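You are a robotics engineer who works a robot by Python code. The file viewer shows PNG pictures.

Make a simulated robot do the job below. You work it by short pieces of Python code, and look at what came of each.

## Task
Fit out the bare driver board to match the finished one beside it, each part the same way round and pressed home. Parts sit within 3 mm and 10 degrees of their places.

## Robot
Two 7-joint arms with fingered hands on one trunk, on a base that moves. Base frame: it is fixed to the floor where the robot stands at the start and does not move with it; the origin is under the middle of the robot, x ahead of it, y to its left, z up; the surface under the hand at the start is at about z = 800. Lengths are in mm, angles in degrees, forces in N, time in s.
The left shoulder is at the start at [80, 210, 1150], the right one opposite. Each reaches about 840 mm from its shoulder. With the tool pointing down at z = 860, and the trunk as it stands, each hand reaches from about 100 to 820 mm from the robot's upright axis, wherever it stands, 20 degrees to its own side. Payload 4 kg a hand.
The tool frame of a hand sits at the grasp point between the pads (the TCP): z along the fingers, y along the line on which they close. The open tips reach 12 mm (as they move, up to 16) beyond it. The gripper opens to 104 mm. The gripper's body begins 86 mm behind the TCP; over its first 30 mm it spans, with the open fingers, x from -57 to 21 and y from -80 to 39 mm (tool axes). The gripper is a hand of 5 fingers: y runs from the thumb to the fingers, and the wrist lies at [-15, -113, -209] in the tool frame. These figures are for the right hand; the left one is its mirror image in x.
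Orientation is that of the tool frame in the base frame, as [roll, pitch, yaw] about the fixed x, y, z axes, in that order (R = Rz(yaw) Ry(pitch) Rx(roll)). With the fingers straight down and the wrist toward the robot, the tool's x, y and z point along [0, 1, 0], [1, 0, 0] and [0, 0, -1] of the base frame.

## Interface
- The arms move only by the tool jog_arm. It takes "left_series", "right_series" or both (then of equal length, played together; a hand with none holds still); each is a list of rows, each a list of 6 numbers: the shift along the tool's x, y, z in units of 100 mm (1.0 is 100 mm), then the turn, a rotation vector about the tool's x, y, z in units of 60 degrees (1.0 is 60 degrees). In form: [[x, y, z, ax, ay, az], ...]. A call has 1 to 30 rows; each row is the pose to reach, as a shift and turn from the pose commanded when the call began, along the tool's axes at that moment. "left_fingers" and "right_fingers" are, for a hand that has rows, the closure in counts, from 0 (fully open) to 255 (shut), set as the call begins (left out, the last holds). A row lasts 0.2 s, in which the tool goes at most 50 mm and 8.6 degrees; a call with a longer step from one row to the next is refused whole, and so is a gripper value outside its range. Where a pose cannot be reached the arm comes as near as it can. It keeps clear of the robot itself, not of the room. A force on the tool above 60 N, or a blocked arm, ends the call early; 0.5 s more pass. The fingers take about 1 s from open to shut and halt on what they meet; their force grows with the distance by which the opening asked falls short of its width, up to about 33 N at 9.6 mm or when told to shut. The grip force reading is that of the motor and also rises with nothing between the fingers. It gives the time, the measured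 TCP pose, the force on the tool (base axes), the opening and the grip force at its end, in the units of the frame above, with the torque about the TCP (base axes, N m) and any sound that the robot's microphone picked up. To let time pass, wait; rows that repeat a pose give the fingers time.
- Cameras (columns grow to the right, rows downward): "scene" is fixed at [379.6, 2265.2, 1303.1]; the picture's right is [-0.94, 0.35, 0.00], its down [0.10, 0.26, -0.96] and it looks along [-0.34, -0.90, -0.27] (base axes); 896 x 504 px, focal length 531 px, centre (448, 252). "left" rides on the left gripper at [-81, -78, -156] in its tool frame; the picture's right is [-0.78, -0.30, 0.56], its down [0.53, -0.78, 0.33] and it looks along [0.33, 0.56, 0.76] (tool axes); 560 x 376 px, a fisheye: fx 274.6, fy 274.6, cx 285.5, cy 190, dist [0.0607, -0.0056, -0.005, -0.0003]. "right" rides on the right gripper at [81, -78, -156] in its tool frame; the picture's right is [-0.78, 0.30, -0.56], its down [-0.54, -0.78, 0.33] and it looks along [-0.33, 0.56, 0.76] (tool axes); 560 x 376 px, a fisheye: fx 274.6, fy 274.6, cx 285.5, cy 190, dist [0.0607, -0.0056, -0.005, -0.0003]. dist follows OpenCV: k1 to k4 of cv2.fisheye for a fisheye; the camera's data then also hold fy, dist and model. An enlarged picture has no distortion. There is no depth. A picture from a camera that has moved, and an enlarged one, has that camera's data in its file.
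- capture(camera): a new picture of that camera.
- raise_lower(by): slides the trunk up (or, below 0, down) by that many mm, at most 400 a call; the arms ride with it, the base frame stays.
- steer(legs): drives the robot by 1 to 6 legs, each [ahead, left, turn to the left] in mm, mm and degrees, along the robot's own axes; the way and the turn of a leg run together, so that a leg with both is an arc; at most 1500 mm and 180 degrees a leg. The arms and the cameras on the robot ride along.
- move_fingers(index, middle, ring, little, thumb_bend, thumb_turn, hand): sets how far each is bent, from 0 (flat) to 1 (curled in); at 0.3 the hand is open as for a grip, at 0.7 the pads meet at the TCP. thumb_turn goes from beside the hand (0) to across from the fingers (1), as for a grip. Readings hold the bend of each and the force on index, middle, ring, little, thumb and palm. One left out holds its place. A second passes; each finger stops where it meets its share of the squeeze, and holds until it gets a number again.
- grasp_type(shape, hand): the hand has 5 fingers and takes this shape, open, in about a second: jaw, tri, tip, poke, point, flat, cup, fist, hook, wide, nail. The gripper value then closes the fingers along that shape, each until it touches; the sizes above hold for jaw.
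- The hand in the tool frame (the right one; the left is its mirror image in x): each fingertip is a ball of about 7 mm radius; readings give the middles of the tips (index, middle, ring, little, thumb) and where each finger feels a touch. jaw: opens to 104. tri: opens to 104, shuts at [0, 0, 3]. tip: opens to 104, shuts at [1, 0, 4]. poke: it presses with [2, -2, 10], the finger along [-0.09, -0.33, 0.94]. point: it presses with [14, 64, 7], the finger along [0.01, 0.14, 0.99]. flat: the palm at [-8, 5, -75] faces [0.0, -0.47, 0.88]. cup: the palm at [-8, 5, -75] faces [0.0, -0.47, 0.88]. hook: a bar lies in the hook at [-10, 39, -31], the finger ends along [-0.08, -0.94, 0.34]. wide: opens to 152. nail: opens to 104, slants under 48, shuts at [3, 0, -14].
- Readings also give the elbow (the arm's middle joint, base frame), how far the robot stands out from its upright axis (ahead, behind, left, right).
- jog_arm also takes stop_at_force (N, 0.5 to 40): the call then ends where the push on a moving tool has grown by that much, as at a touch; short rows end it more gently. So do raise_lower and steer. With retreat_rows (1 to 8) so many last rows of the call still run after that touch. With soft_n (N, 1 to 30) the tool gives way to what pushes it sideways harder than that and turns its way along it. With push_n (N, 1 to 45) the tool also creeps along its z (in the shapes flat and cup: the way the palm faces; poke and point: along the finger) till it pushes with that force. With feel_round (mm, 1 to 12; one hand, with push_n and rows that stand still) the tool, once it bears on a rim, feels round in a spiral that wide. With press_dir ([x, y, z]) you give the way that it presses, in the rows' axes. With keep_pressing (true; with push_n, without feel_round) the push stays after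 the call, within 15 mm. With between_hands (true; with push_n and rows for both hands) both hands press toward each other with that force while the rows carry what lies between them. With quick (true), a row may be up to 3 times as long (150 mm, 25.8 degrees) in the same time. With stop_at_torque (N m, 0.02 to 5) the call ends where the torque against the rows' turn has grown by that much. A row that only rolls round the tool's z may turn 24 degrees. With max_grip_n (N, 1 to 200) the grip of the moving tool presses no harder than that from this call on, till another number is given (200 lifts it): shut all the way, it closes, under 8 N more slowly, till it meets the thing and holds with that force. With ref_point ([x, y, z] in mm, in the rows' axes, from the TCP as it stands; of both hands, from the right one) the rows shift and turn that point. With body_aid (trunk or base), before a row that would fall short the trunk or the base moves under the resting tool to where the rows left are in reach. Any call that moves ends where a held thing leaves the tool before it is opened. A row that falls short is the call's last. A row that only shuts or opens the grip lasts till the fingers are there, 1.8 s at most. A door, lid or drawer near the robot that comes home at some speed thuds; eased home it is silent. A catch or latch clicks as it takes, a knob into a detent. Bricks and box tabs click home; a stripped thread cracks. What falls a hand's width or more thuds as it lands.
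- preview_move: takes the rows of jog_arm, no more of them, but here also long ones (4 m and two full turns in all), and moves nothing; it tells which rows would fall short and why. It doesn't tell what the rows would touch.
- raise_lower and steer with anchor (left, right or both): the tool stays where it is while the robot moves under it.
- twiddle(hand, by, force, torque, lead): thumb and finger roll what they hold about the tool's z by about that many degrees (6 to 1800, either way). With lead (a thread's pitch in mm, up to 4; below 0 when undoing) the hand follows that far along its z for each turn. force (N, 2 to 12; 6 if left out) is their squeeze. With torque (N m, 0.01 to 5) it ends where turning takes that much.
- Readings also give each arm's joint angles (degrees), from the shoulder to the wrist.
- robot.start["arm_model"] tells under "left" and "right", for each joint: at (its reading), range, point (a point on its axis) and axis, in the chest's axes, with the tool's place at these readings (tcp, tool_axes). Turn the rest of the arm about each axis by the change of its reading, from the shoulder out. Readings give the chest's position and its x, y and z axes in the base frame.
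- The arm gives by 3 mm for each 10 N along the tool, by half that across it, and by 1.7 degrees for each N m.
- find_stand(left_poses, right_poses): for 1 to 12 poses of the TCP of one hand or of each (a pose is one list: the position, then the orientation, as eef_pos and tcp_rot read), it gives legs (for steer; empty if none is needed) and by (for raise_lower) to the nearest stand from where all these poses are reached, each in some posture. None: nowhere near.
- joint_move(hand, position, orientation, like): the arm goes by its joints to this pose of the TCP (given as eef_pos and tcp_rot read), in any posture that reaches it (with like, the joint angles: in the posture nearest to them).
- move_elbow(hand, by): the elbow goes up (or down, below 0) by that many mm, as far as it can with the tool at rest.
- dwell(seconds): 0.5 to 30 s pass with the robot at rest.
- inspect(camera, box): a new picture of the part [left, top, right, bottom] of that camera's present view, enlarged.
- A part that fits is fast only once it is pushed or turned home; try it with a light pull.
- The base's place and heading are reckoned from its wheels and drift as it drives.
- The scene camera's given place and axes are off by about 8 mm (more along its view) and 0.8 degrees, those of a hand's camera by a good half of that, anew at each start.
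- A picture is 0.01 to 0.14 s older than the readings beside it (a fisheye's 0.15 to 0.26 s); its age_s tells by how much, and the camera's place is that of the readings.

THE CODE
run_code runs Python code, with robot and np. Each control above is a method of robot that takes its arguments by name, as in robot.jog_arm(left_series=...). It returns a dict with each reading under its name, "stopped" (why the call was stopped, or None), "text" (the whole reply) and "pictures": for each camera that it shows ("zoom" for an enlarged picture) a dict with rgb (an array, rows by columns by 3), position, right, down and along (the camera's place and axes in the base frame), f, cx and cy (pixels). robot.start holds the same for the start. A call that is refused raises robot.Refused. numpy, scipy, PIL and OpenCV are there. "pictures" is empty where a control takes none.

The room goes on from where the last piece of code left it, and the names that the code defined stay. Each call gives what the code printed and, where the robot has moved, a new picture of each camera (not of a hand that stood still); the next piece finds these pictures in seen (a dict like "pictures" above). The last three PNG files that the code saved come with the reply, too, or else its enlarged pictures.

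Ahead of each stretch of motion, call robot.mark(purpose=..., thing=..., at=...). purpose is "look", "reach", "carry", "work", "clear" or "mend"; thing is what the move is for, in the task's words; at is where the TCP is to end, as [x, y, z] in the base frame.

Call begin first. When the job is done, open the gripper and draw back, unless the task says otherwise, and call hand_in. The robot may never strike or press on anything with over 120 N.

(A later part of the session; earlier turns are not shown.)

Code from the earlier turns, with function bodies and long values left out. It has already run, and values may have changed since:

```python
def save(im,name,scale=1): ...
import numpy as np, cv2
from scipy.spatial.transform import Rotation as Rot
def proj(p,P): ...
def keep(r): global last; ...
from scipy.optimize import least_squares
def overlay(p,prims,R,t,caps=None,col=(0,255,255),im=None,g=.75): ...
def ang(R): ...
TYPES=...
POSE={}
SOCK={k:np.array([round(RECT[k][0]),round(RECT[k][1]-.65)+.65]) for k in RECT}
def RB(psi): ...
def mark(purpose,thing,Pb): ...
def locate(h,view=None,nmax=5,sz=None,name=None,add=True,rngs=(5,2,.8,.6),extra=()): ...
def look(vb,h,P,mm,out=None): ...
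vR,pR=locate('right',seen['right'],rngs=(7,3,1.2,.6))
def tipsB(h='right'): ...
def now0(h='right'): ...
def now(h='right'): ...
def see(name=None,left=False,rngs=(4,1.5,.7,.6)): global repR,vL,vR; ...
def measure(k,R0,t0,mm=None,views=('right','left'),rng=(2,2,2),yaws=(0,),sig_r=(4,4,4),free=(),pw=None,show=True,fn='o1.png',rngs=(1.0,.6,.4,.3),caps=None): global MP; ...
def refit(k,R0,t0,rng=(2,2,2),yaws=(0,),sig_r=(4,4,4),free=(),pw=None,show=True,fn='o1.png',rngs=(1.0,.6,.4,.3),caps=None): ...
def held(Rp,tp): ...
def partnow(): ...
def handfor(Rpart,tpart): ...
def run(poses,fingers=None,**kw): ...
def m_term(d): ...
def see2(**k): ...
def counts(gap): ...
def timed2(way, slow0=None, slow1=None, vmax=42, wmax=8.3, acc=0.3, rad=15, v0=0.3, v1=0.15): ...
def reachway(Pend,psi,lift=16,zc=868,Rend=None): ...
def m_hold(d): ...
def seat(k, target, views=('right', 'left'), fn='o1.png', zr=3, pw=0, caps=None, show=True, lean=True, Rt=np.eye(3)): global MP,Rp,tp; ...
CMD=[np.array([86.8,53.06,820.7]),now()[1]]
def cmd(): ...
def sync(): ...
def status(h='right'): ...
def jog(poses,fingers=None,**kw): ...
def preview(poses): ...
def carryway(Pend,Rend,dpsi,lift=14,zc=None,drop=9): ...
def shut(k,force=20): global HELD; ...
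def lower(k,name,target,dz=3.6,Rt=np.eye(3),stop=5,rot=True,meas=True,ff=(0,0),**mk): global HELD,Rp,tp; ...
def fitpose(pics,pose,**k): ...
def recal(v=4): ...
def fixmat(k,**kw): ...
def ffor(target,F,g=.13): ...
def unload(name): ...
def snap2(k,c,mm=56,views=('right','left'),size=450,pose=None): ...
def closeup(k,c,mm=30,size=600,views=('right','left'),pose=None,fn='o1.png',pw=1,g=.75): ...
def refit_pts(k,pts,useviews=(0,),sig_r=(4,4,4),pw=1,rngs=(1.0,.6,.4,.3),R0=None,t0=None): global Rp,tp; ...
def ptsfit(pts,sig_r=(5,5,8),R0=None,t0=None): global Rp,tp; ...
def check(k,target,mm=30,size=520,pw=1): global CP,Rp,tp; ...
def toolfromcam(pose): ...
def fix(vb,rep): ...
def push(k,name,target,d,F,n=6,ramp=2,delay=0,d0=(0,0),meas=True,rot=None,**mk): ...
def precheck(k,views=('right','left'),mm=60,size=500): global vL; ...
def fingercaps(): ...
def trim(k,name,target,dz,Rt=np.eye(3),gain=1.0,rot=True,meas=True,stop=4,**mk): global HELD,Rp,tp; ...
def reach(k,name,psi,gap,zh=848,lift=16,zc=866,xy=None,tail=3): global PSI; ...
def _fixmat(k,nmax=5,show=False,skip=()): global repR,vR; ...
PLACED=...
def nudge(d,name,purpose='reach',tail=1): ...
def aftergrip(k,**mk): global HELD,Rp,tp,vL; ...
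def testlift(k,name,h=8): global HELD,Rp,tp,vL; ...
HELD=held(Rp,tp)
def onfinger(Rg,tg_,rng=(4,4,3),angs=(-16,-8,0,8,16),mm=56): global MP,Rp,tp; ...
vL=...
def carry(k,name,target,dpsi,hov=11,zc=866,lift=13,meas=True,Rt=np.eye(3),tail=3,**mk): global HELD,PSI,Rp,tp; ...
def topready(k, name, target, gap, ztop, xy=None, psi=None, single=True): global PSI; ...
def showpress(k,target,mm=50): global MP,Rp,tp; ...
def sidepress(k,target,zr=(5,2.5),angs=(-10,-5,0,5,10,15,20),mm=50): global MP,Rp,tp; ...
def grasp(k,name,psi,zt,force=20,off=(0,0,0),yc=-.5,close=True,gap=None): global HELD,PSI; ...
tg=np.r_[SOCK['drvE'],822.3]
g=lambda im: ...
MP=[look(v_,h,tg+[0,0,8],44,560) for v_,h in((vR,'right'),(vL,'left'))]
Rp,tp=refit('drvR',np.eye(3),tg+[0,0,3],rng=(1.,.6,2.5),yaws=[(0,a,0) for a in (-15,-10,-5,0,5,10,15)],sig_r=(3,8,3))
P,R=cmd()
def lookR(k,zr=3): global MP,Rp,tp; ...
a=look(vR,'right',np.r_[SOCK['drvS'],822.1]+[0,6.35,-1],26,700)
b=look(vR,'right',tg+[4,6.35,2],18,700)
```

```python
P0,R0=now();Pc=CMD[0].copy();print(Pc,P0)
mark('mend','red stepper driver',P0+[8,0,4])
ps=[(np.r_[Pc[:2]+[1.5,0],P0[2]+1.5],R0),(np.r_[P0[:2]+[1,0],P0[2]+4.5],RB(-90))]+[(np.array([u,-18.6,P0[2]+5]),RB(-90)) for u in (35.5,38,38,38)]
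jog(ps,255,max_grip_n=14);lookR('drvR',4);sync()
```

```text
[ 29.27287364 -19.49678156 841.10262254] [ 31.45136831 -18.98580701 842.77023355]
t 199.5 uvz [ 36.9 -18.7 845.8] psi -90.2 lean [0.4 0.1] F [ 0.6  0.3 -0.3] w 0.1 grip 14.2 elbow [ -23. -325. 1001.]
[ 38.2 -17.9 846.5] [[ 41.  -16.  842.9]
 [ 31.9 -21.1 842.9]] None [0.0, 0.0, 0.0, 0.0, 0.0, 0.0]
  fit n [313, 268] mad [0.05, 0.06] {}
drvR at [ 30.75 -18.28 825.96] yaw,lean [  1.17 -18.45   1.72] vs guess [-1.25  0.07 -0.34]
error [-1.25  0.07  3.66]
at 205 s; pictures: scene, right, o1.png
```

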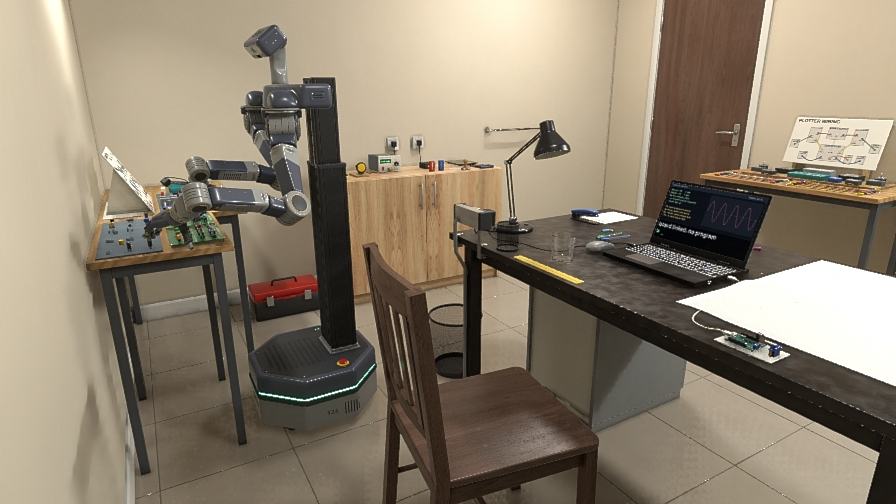

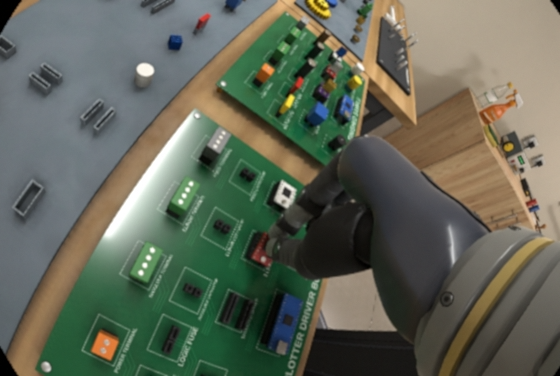

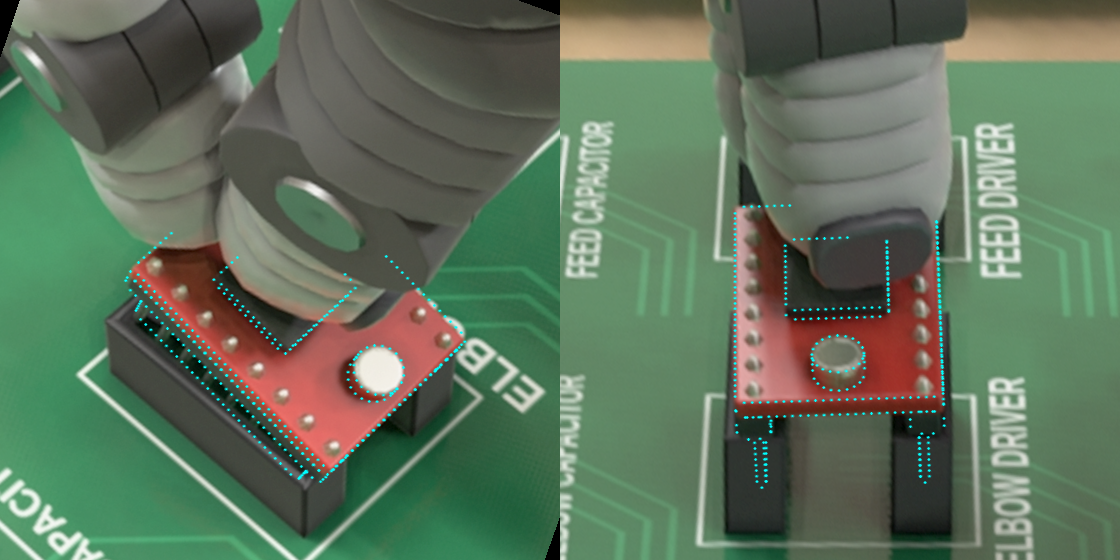

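```python
P0,R0=cmd();ti=np.array(last['right_fingertips'][0]);R1=Rot.from_rotvec([0,np.radians(8),0]).as_matrix()@RB(-90)
Rh=Rot.from_rotvec([0,np.radians(4),0]).as_matrix()@RB(-90)
B=np.array([39.0,-17.6,842.2]);P1=B-R1@ti;print(P1-P0)
mark('mend','red stepper driver',P1+[4,0,-5])
jog([((P0+P1)/2,Rh),(P1,R1),(P1,R1),(P1,R1)])
see2(left=False);print(tipsB()[[0,4]].round(1));sync();e=B-tipsB()[0];e[2]=0;print(e)
P,R=cmd();pd=[float(a) for a in (R.T@[0,0,-1.]).round(4)]
jog([(P+e*.8+np.array([4.,-.4,0])*np.clip((i-3)/4,0,1),R) for i in range(11)],push_n=6,press_dir=pd)
lookR('drvR',3.5)
```

```text
[-1.42249917 -1.57187298 -0.28327039]
t 206.5 uvz [ 36.1 -20.7 845.7] psi -89.5 lean [-8.3  0. ] F [-0.  -0.2  0.6] w 0.1 grip 14.2 elbow [ -22. -327. 1005.]
[[ 37.2 -18.3 842. ]
 [ 26.2 -21.  843.3]]
[1.79972919 0.74718249 0.        ]
t 211.9 uvz [ 42.7 -16.7 843.1] psi -89.8 lean [-8.4  0.1] F [-0.6  1.7  6.1] w 0.1 grip 7.2 elbow [ -18. -328. 1002.]
[ 41.6 -18.9 841.6] [[ 41.3 -16.6 839.4]
 [ 34.7 -22.9 839.9]] None [0.1, 0.1, 0.0, 0.0, 0.1, 0.0]
  fit n [315, 236] mad [0.05, 0.08] {}
drvR at [ 31.33 -18.16 826.  ] yaw,lean [ 0.4 -9.7  0.8] vs guess [-0.67  0.19  0.2 ]
error [-0.67  0.19  3.7 ]
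at 212 s; pictures: scene, right, o1.png
```

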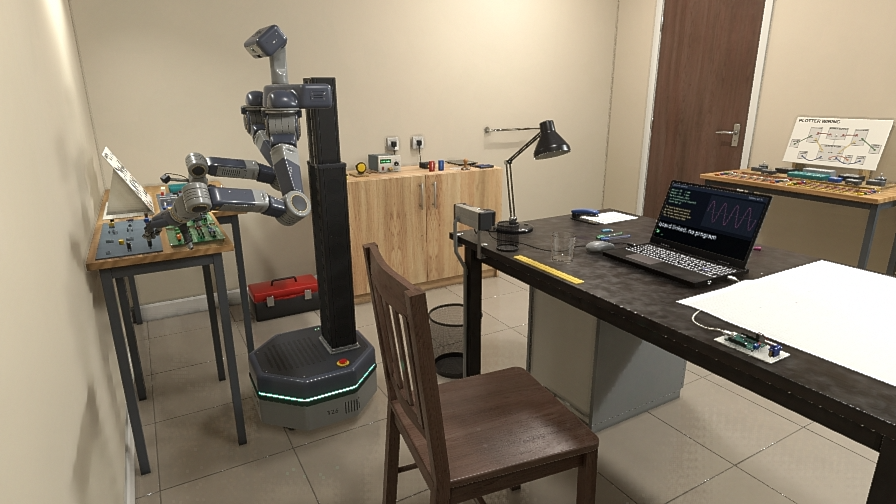

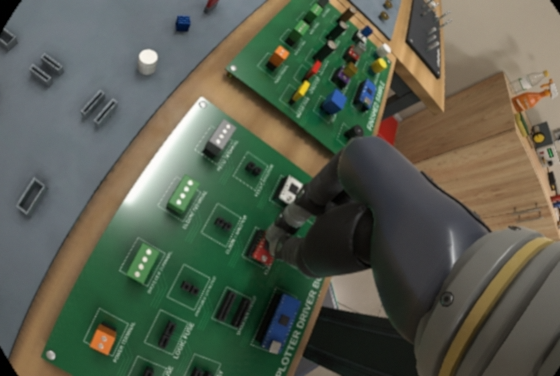

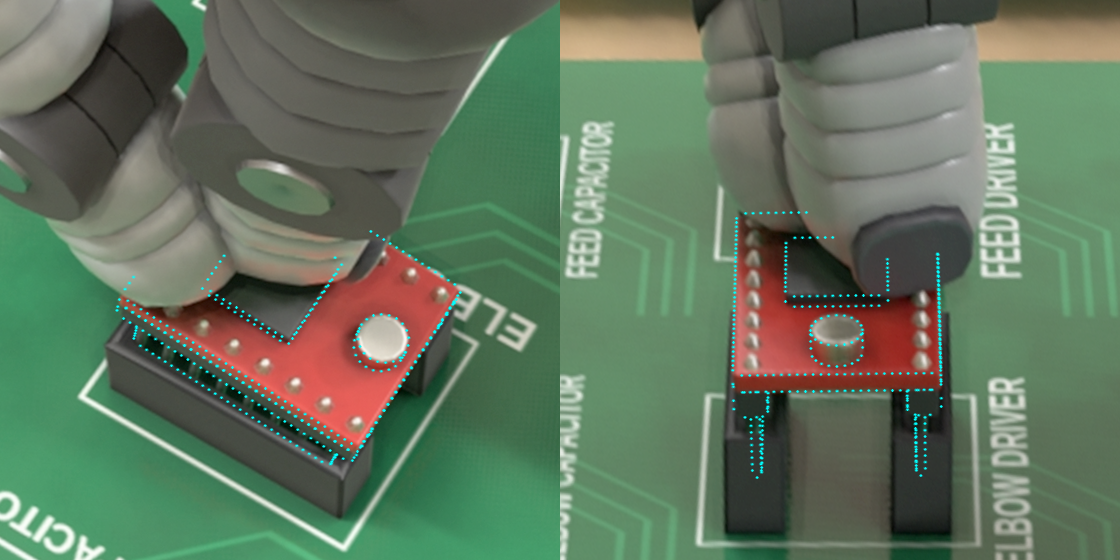

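```python
P,R=cmd();mark('work','red stepper driver',P+[-1,0,-3]);jog([(P+np.array([-1.2,-.8,0])*np.clip((i+1)/3,0,1),R) for i in range(7)],push_n=12,press_dir=pd)
lookR('drvR',2.2)
```

```text
t 213.8 uvz [ 41.4 -19.8 838. ] psi -89.8 lean [-8.3  0.1] F [1.4 1.1 8. ] w 0.1 grip 13.6 elbow [ -19. -331.  999.]
[ 41.4 -19.2 839.1] [[ 40.4 -17.6 836.3]
 [ 34.5 -23.2 837.4]] None [0.0, 0.1, 0.1, 0.0, 0.0, 0.1]
  fit n [306, 328] mad [0.04, 0.04] {}
drvR at [ 31.5  -18.47 824.47] yaw,lean [ 0.61 -4.41 -2.28] vs guess [-0.5  -0.12 -0.03]
error [-0.5  -0.12  2.17]
at 214 s; pictures: scene, o1.png
```

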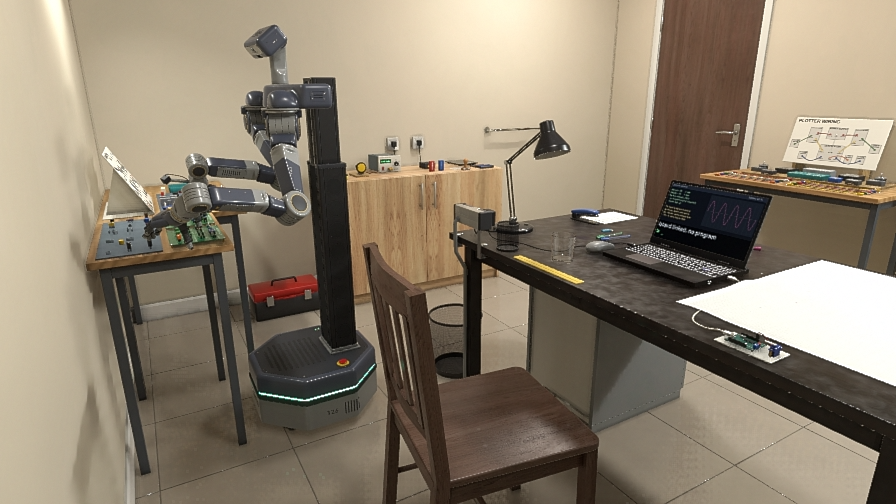

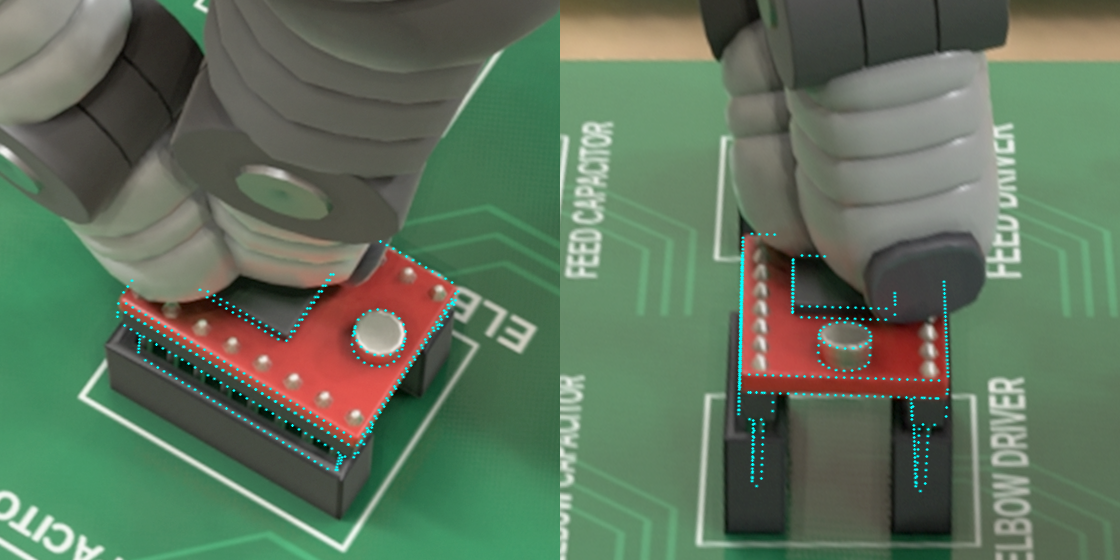

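```python
P0,R0=now();mark('work','red stepper driver',[32.5,-18.3,838])
P1=np.array([33.0,-18.2,843.2])
jog([(P0+[0,0,2],R0),((P0+P1)/2+[0,0,2.5],Rh),(P1,RB(-90)),(P1,RB(-90)),(P1,RB(-90))],255,max_grip_n=8)
see2(left=True);sync();T=tipsB()[[0,4]];print(T.round(1));e=(tg-T.mean(0))[:2];print(e);PSI=-90
push('drvR','red stepper driver',tg,ffor(tg,20,.11),20,n=13,ramp=5,delay=2,d0=e,zr=1.6)
```

```text
t 215.3 uvz [ 31.7 -17.7 845.9] psi -90.2 lean [ 0.1 -0.1] F [-0.8  0.   0.7] w 0.1 grip 7.7 elbow [ -21. -325.  999.]
[[ 33.7 -14.5 842.5]
 [ 27.3 -21.7 843. ]]
[ 1.48404499 -0.25833917]
t 218.6 uvz [ 35.1 -19.2 838.4] psi -90.1 lean [-0.2  0.4] F [ 0.2  1.5 20.5] w 0.1 grip 7.9 elbow [ -17. -326.  998.]
   !! ['heard: snap']
mean F [-0.6  1.1 20.2]
hand moved [ 2.74 -1.19 -7.89] asked [ 2.64 -2.13  0.  ]
  fit n [282, 187] mad [0.04, 0.06] {}
SEAT drvR error [-0.15  0.03  0.17] yaw,lean [-0.2 -3.5 -1.2]
at 219 s; pictures: scene, right, o1.png
```

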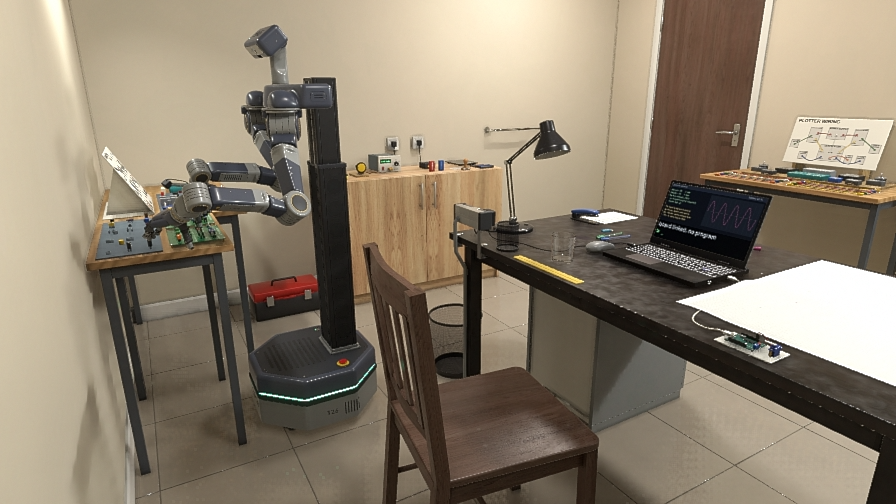

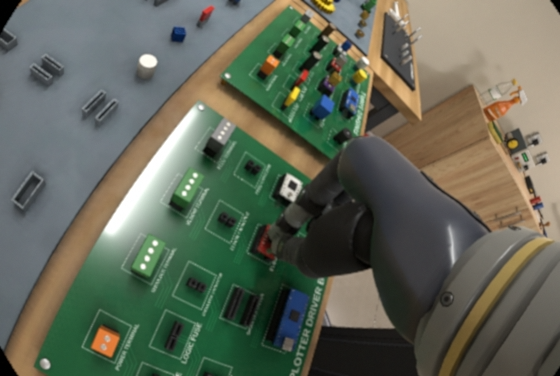

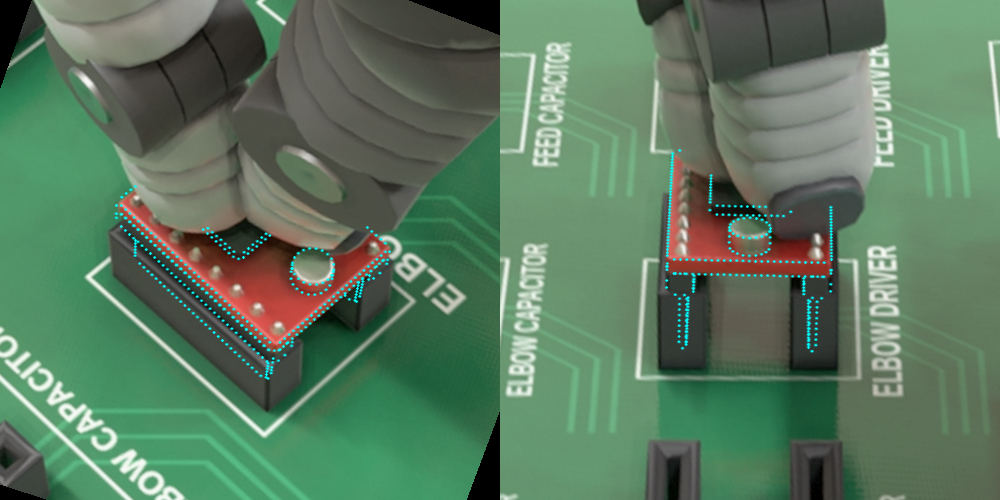

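```python
PLACED['drvR']=(np.eye(3),tg.copy());tgR=tg.copy()
P,R=now();mark('clear','red stepper driver',P+[0,0,4]);jog([(np.r_[P[:2],CMD[0][2]+6],CMD[1]),(P+[0,0,2],CMD[1])])
print(POSE['drvP'][1],ang(POSE['drvP'][0]))
reach('drvP','purple stepper driver',23.9,29,zh=838,lift=12)
vL,_=locate('left',add=False,nmax=3);seat('drvR',tgR,views=('left',),fn='o2.png',zr=1.2,caps=[])
```

```text
t 219.4 uvz [ 35.4 -19.4 843. ] psi -90.0 lean [-0.   0.1] F [ 0.1 -0.8  0.6] w 0.1 grip 7.8 elbow [ -17. -326.  999.]
[369.88390509 203.67596583 814.6       ] [ 1.13875038e+02 -1.04294127e-03  3.57193337e-03]
t 224.4 uvz [370.9 205.  840.1] psi 23.9 lean [ 0.1 -0.2] F [-0.5  0.2 -0.2] w 28.4 grip 0.2 elbow [196. -78. 999.]
mat fix [-1.09  1.57 -2.02 -0.08  0.14  0.07] [('drvP', 0.26), ('fuseR', 0.02), ('relay', 0.2), ('capF', 0.62), ('hsS', 0.07)]
hand - asked [0.31 3.11 1.15]
  fit n [272] mad [0.04] {}
SEAT drvR error [-0.    0.01 -0.04] yaw,lean [-0.4 -0.4 -0.8]
at 224 s; pictures: scene, right, o1.png, o2.png
```

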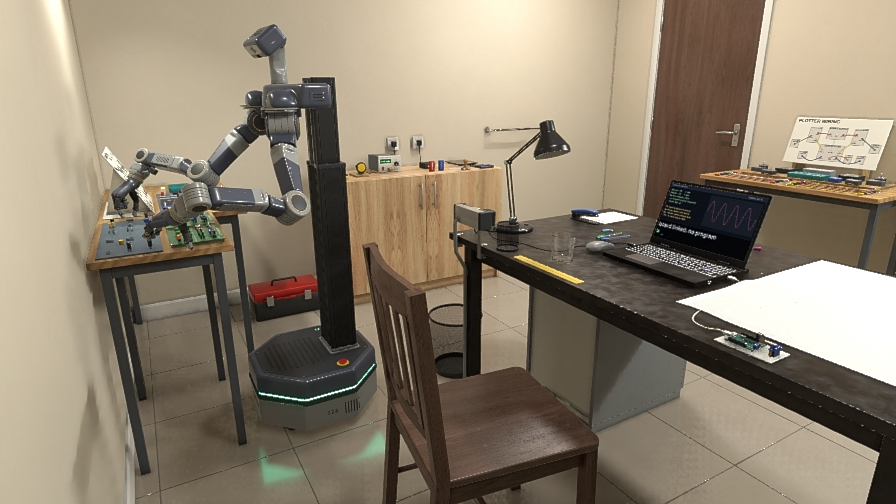

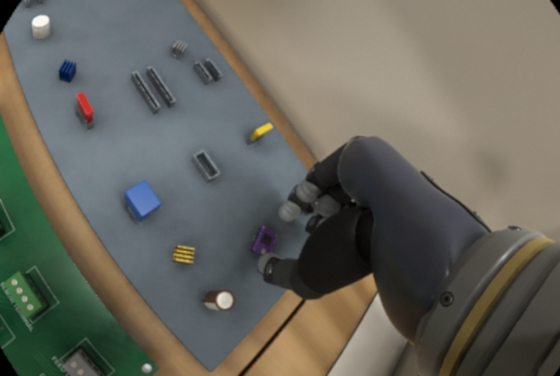

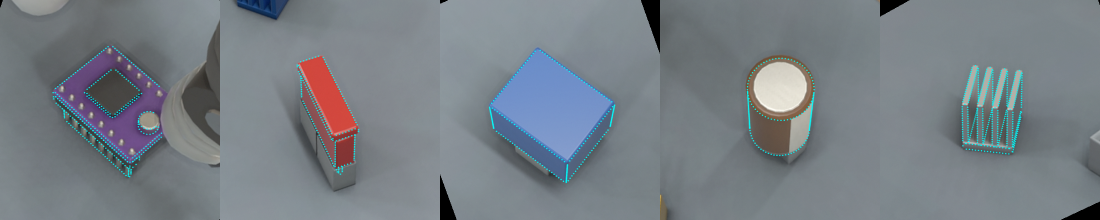

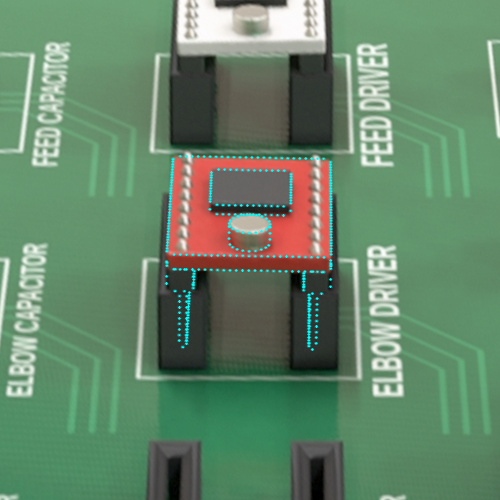

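```python
print(grasp('drvP','purple stepper driver',23.9,821.9,close=False));precheck('drvP');print(now()[0].round(2))
```

```text
t 225.8 uvz [370.5 203.  821.9] psi 24.0 lean [-0.3  0.1] F [-0.5  0.4 -0.7] w 28.4 grip 0.1 elbow [193. -79. 993.]
True
mat fix [-1.13  1.09 -0.42  0.01  0.18 -0.02] [('drvP', 0.2), ('fuseR', 0.03), ('relay', 0.1), ('fuseY', 0.26), ('capF', 0.2)]
hand-asked [ 0.59 -0.93  0.15] tips z [817.3 818.7]
[370.27 203.2  822.05]
at 226 s; pictures: scene, right, o1.png
```

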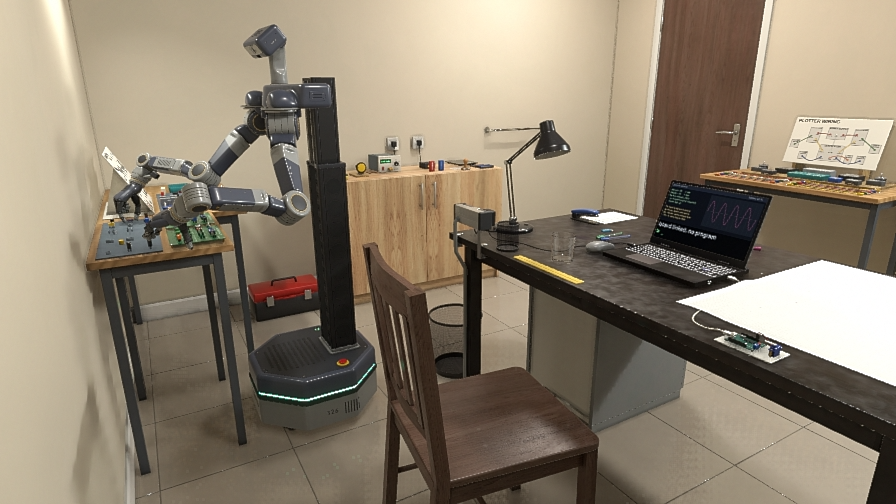

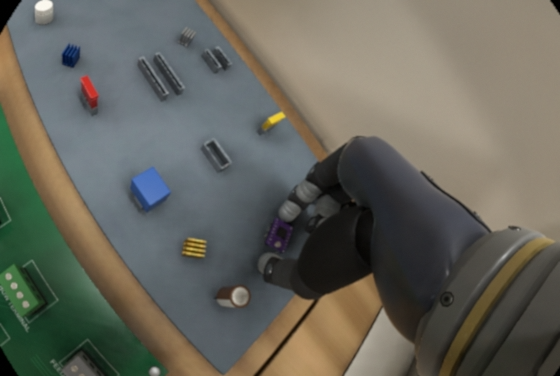

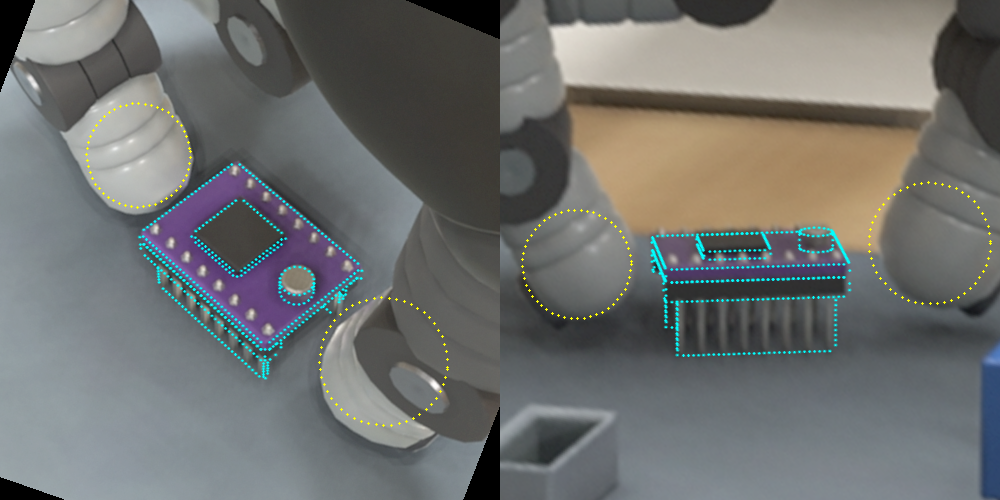

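```python
print(shut('drvP',12));aftergrip('drvP');print(now()[0].round(2),tipsB()[[0,4]].round(1))
if HELD[1][2]<7.4 and np.abs(ang(Rp)[1:]).max()<4: testlift('drvP','purple stepper driver',8)
```

```text
t 227.1 uvz [370.3 203.2 822.2] psi 23.9 lean [-0.2  0.2] F [-0.1  0.6  0.7] w 16.0 grip 11.9 elbow [193. -79. 993.]
touch [[1.0, 11.0, 4.4], None, None, None, [-0.1, -10.8, 3.2]] tips [0.8, 15.3, 4.3] [-0.3, -15.4, 3.3]
True
mat fix [-1.29  0.98  0.03  0.02  0.02  0.02] [('relay', 0.06), ('capF', 0.08), ('hsB', 0.02), ('fuseY', 0.08), ('hsS', 0.05)]
  fit n [255, 251] mad [0.07, 0.08] {}
drvP at [370.67 202.11 815.26] yaw,lean [115.68  -1.22   0.4 ] vs guess [ 0.78 -1.57 -0.14]
in hand [ 0.17 -1.07  7.45]
[370.41 203.14 822.72] [[363.5 216.8 818.5]
 [376.9 189.2 819.4]]
at 227 s; pictures: scene, right, o2.png
```

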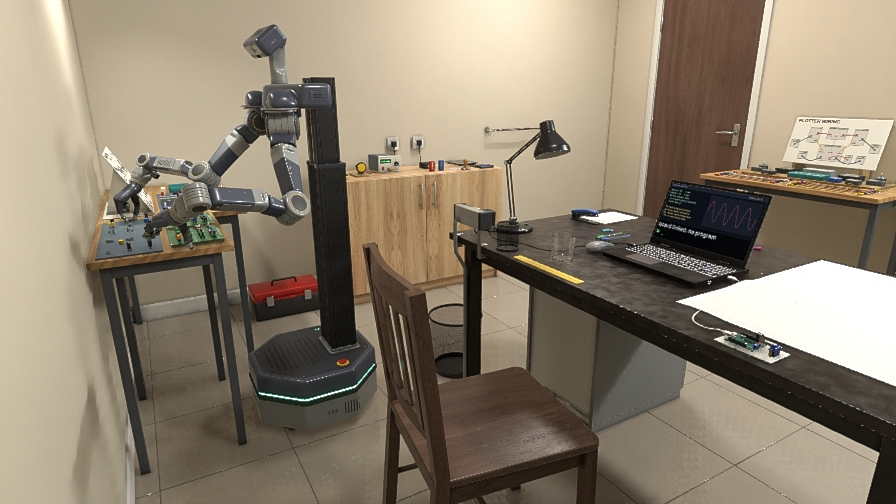

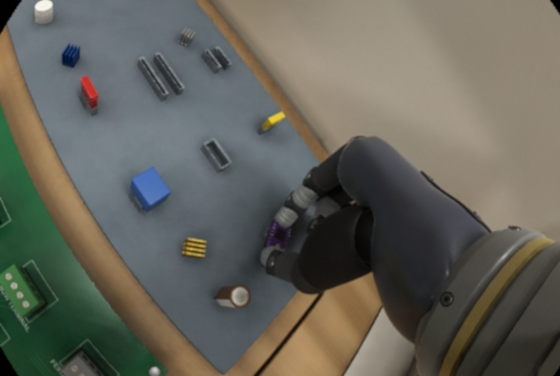

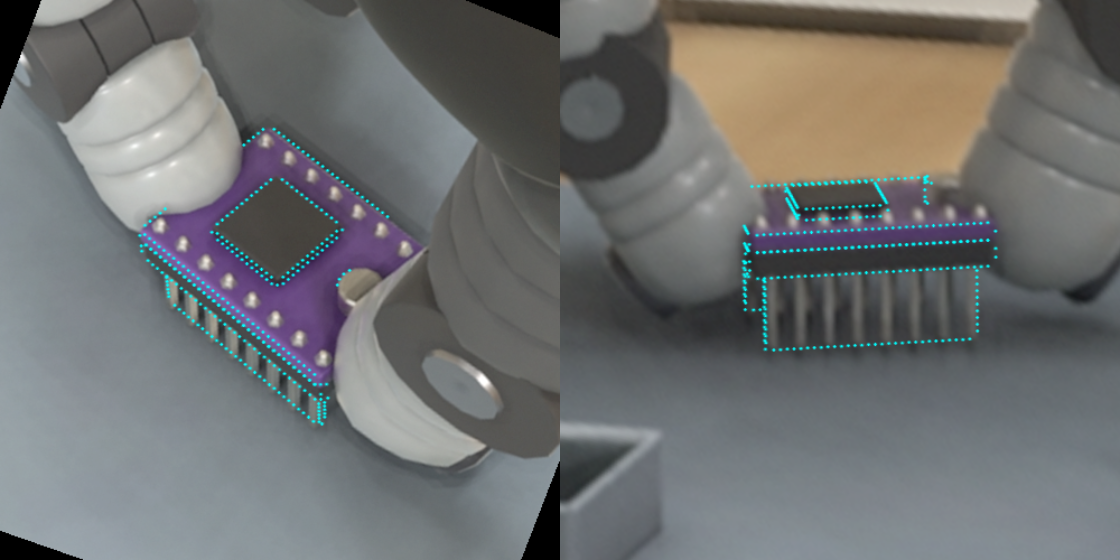

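```python
tg=np.r_[SOCK['drvS'],822.3]
carry('drvP','purple stepper driver',tg,-115.7,hov=10,meas=False);see(left=True);check('drvP',tg,mm=30,size=560)
```

```text
t 231.9 uvz [-20.8 -18.5 838.9] psi -91.7 lean [0.9 0.9] F [-0.2 -1.2  0.5] w 16.4 grip 11.9 elbow [ -41. -317. 1027.]
by hand pose: error [-0.87 -1.84  9.7 ] yaw,lean [0.1 0.2 0.2] hand-cmd [-0.85 -1.82 -0.3 ]
at 232 s; pictures: scene, right, o1.png
```

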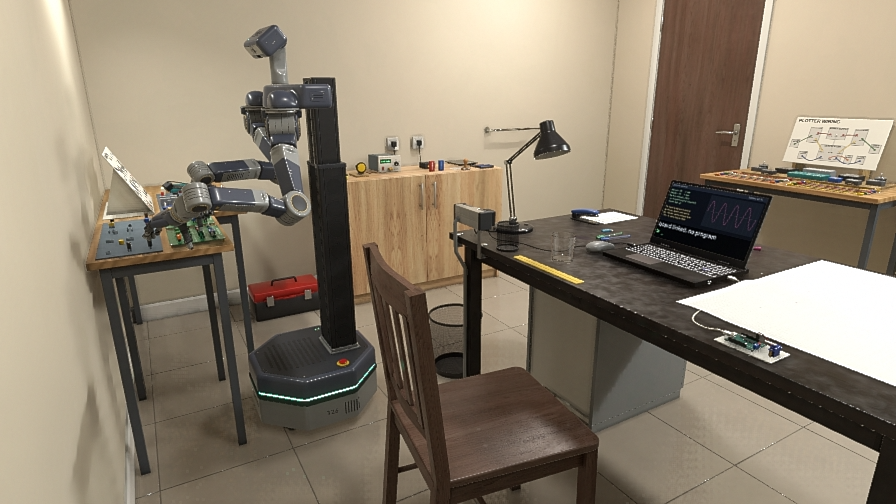

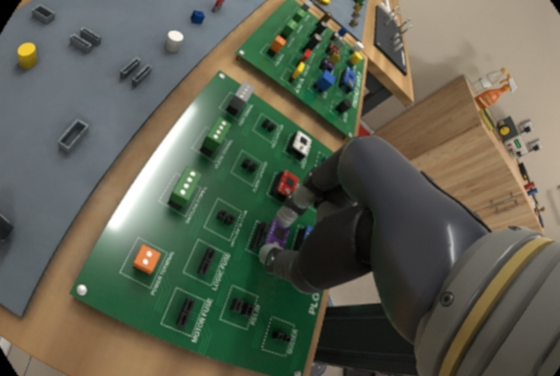

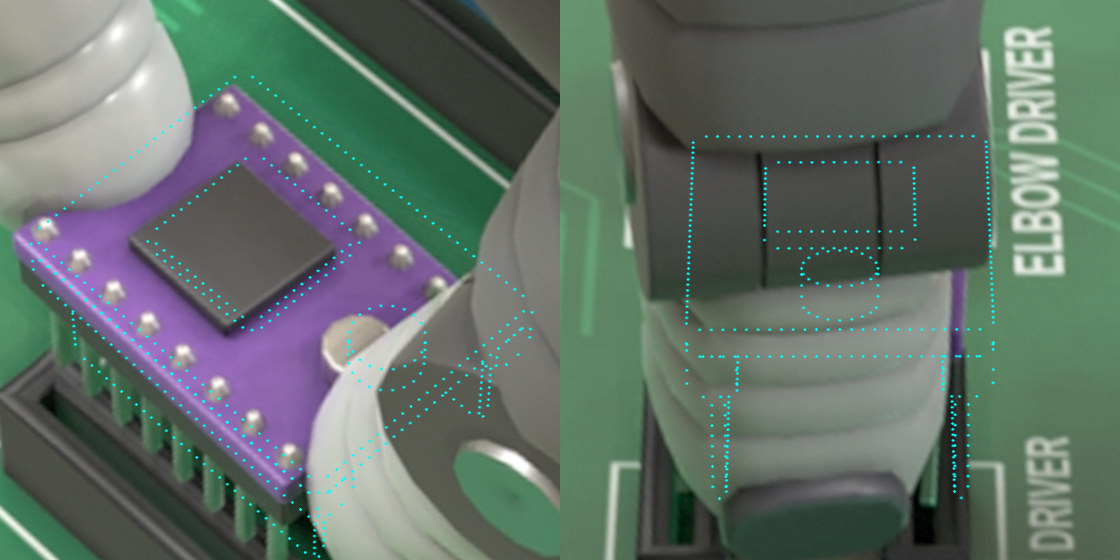

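```python
Rp,tp=measure('drvP',Rp,tp+[0,1.4,-.2],views=('right',),rng=(1,1,1),pw=1,show=False,yaws=(0,-1.5,1.5))
pts=[(CP[1],(-11,-8,2.4),(404.5,358)),(CP[1],(-9.2,-6.4,-7),(369,506))]
refit_pts('drvP',pts);print('error',(tp-tg).round(2))
mod,d=TYPES['drv'];d=dict(d,pw=1)
save(np.hstack([overlay(q_,mod(d),Rp,tp,[]) for q_ in CP]),'o1.png')
```

```text
fit n [274] mad [0.03] {}
drvP at [-19.9  -19.42 830.94] yaw,lean [-2.43  1.23 -1.33] vs guess [ 0.97 -0.63 -0.86]
  fit n [278] mad [0.05] {}
drvP at [-19.94 -19.5  830.73] yaw,lean [-4.45  5.48 -1.86] in hand [ 0.87 -0.18  8.75] pts err [array([-0.2,  0.4]), array([ 0.3, -0.6])]
error [ 0.06 -1.15  8.43]
at 232 s; pictures: o1.png
```

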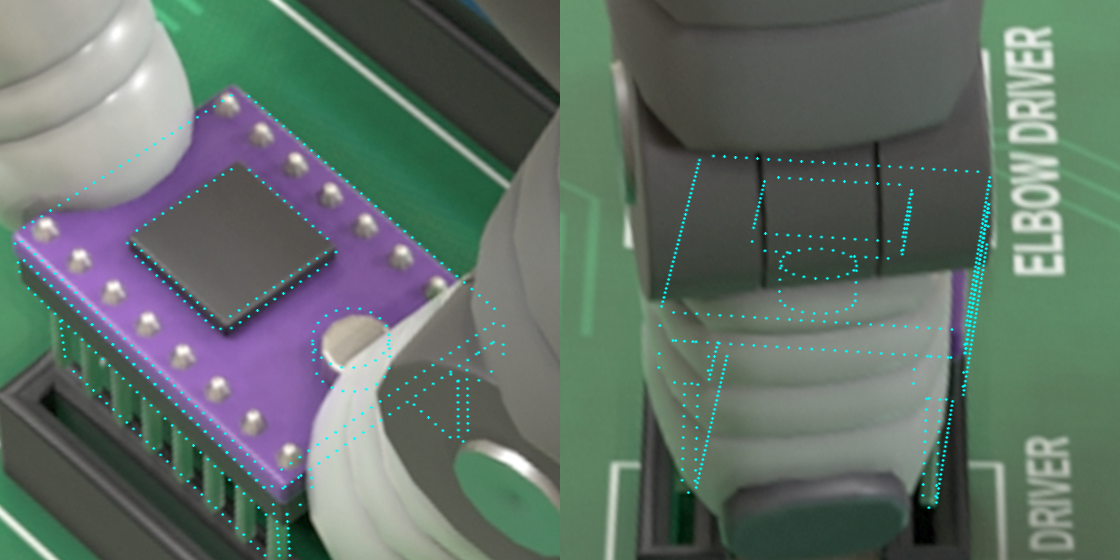

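```python
def slide(pts):
    # shift the fitted part along the right camera's ray till the side view's points match
    global tp
    a=tp-vR['position'];a/=np.linalg.norm(a)
    s=least_squares(lambda x:np.concatenate([proj(q_,Rp@np.asarray(X,float)+tp+a*x[0])-np.array(uv) for q_,X,uv in pts]),[0.]);tp=tp+a*s.x[0];print('slid',s.x.round(2),'res px',s.fun.round(1))
Rp,tp=measure('drvP',np.eye(3),tg+[-.9,-.4,9.5],views=('right',),rng=(1,1,1),pw=1,show=False,yaws=(0,-1.5,1.5),sig_r=(1,1,3))
slide(pts);print('error',(tp-tg).round(2),ang(Rp).round(1),'in hand',held(Rp,tp)[1].round(2))
save(np.hstack([overlay(q_,mod(d),Rp,tp,[]) for q_ in CP]),'o1.png')
```

```text
fit n [274] mad [0.03] {}
drvP at [-19.75 -19.56 830.68] yaw,lean [-2.33  0.95 -1.1 ] vs guess [ 1.15 -0.81 -1.12]
slid [-0.96] res px [ 1.3  3.   2.7 -6. ]
error [-0.14 -0.84  9.18] [-2.3  0.9 -1.1] in hand [ 1.19 -0.38  8.  ]
at 232 s; pictures: o1.png
```

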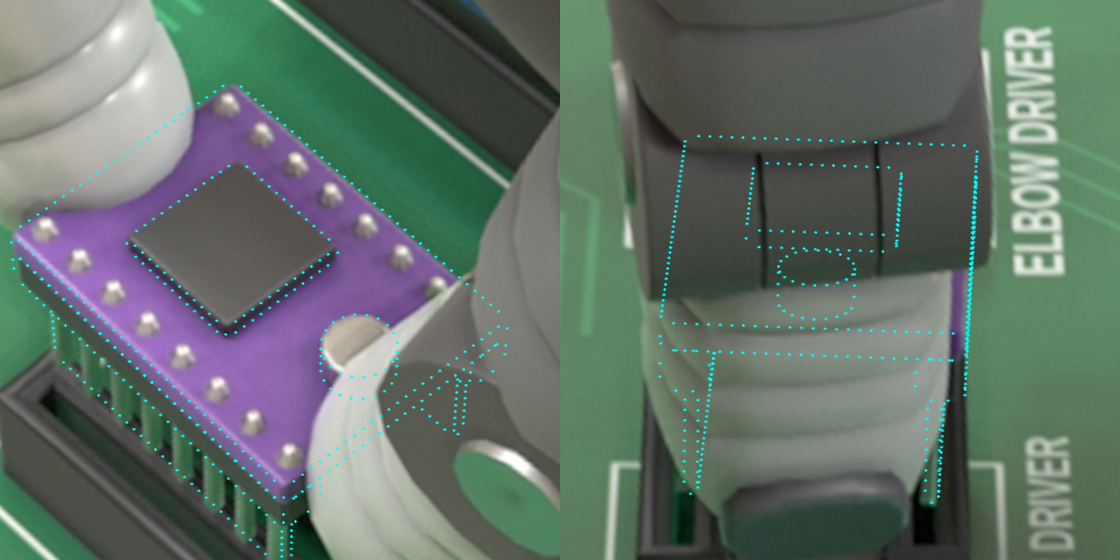

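```python
tp=tp+[0,.08,0];Rp=Rot.from_euler('z',.2,degrees=True).as_matrix()@Rp
trim('drvP','purple stepper driver',tg,7.7,meas=False,stop=2.5)
check('drvP',tg,mm=30,size=560)
```

```text
t 233.1 uvz [-20.8 -18.7 838.2] psi -89.8 lean [2.1 0.1] F [ 0.3 -0.6 -0.4] w 16.4 grip 11.7 elbow [ -39. -321. 1029.]
by hand pose: error [-1.    0.32  8.22] yaw,lean [-0.3 -0.3 -0.3] hand-cmd [-1.05  0.28  0.51]
at 233 s; pictures: scene, o1.png
```

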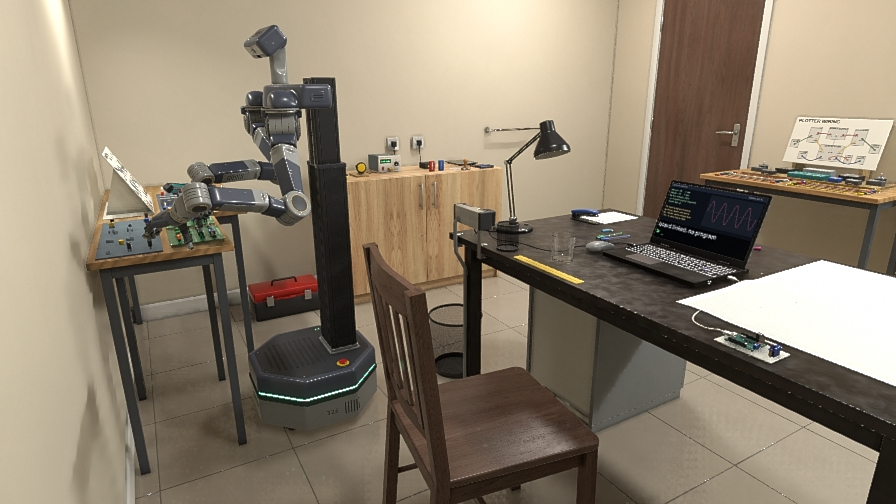

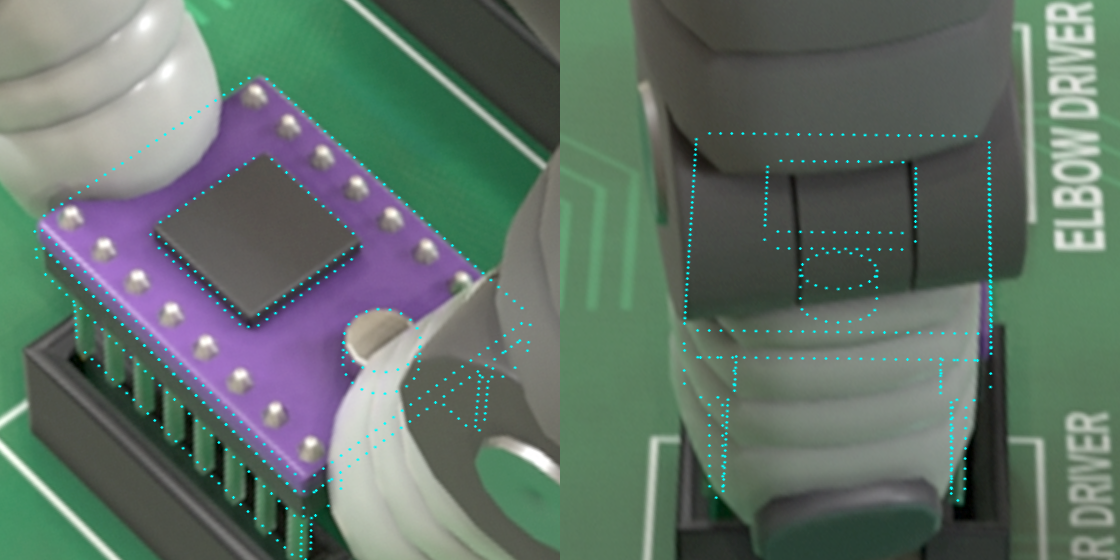

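```python
tp=tp+[0,-.1,0]
sync();HELD=held(Rp,tp);P0,R0=cmd();e=(tg-tp)*[.9,.9,0]
ps=[(P0+e+[0,0,-z],R0) for z in (.3,.8,1.6,2.6,3.6,4.2,4.2,4.2)]
mark('carry','purple stepper driver',ps[-1][0]);jog(ps,stop_at_force=2.5);print(last.get('right_mean force'))
check('drvP',tg,mm=30,size=560)
```

```text
t 234.9 uvz [-20.6 -20.4 837.4] psi -89.8 lean [2.1 0.1] F [ 0.8 -1.3  0.1] w 16.4 grip 11.8 elbow [ -38. -319. 1027.]
   !! ["stopped in row 6 (right hand): the force on the tool changed by as much as was asked; the commanded pose now lies on the row's line, as far along as the tool got"]
None
by hand pose: error [-0.08 -0.07  6.05] yaw,lean [-0.3 -0.3 -0.3] hand-cmd [ 0.02 -0.08 -1.02]
at 235 s; pictures: scene, o1.png
```

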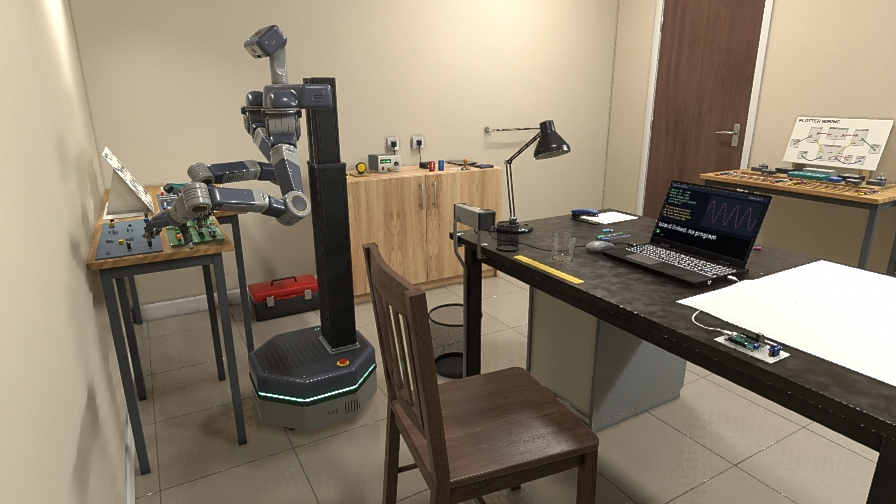

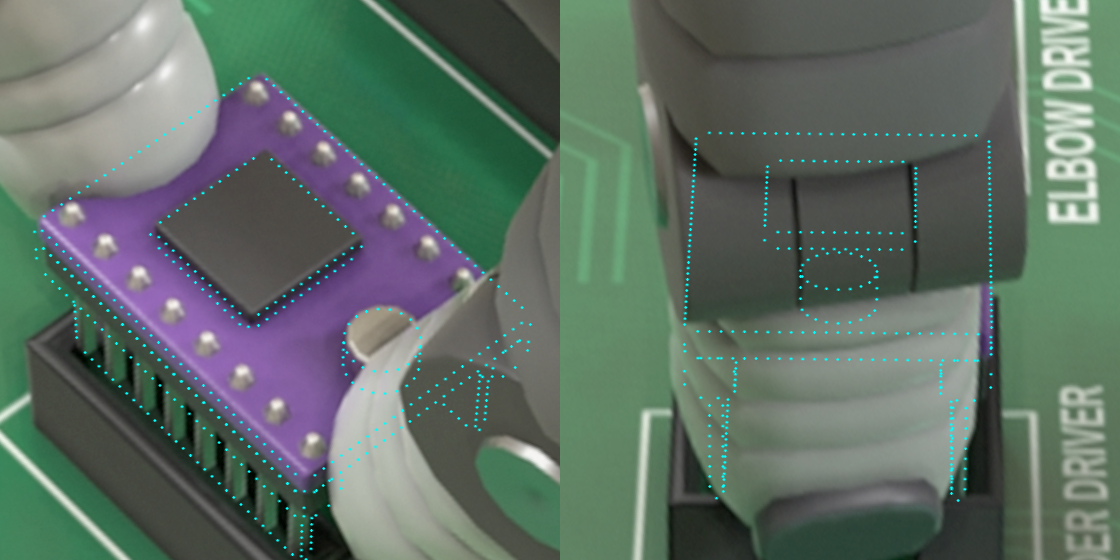

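```python
sync();P0,R0=cmd();ff=np.r_[ffor(tg,5,.11),0]
ps=[(P0+ff*min(1,z/2.5)+[0,0,-z],R0) for z in (.8,1.6,2.4,3.2,4,4.8,5.4,5.4,5.4)]
mark('work','purple stepper driver',P0-[0,0,3.5]);jog(ps,stop_at_force=7);print(last.get('right_mean force'),last.get('right_touch'))
check('drvP',tg,mm=30,size=560)
```

```text
t 236.8 uvz [-19.  -20.4 831.6] psi -89.8 lean [1.8 0. ] F [-4.8  1.8  1.1] w 12.3 grip 11.8 elbow [ -38. -319. 1026.]
[0.5, 4.19, 1.4] [[2.3, 10.4, -19.7], None, None, None, [-1.2, -8.5, 5.9]]
by hand pose: error [-0.67 -0.53  0.78] yaw,lean [-0.2  0.  -0.3] hand-cmd [-0.89 -0.03  0.13]
at 237 s; pictures: scene, right, o1.png
```

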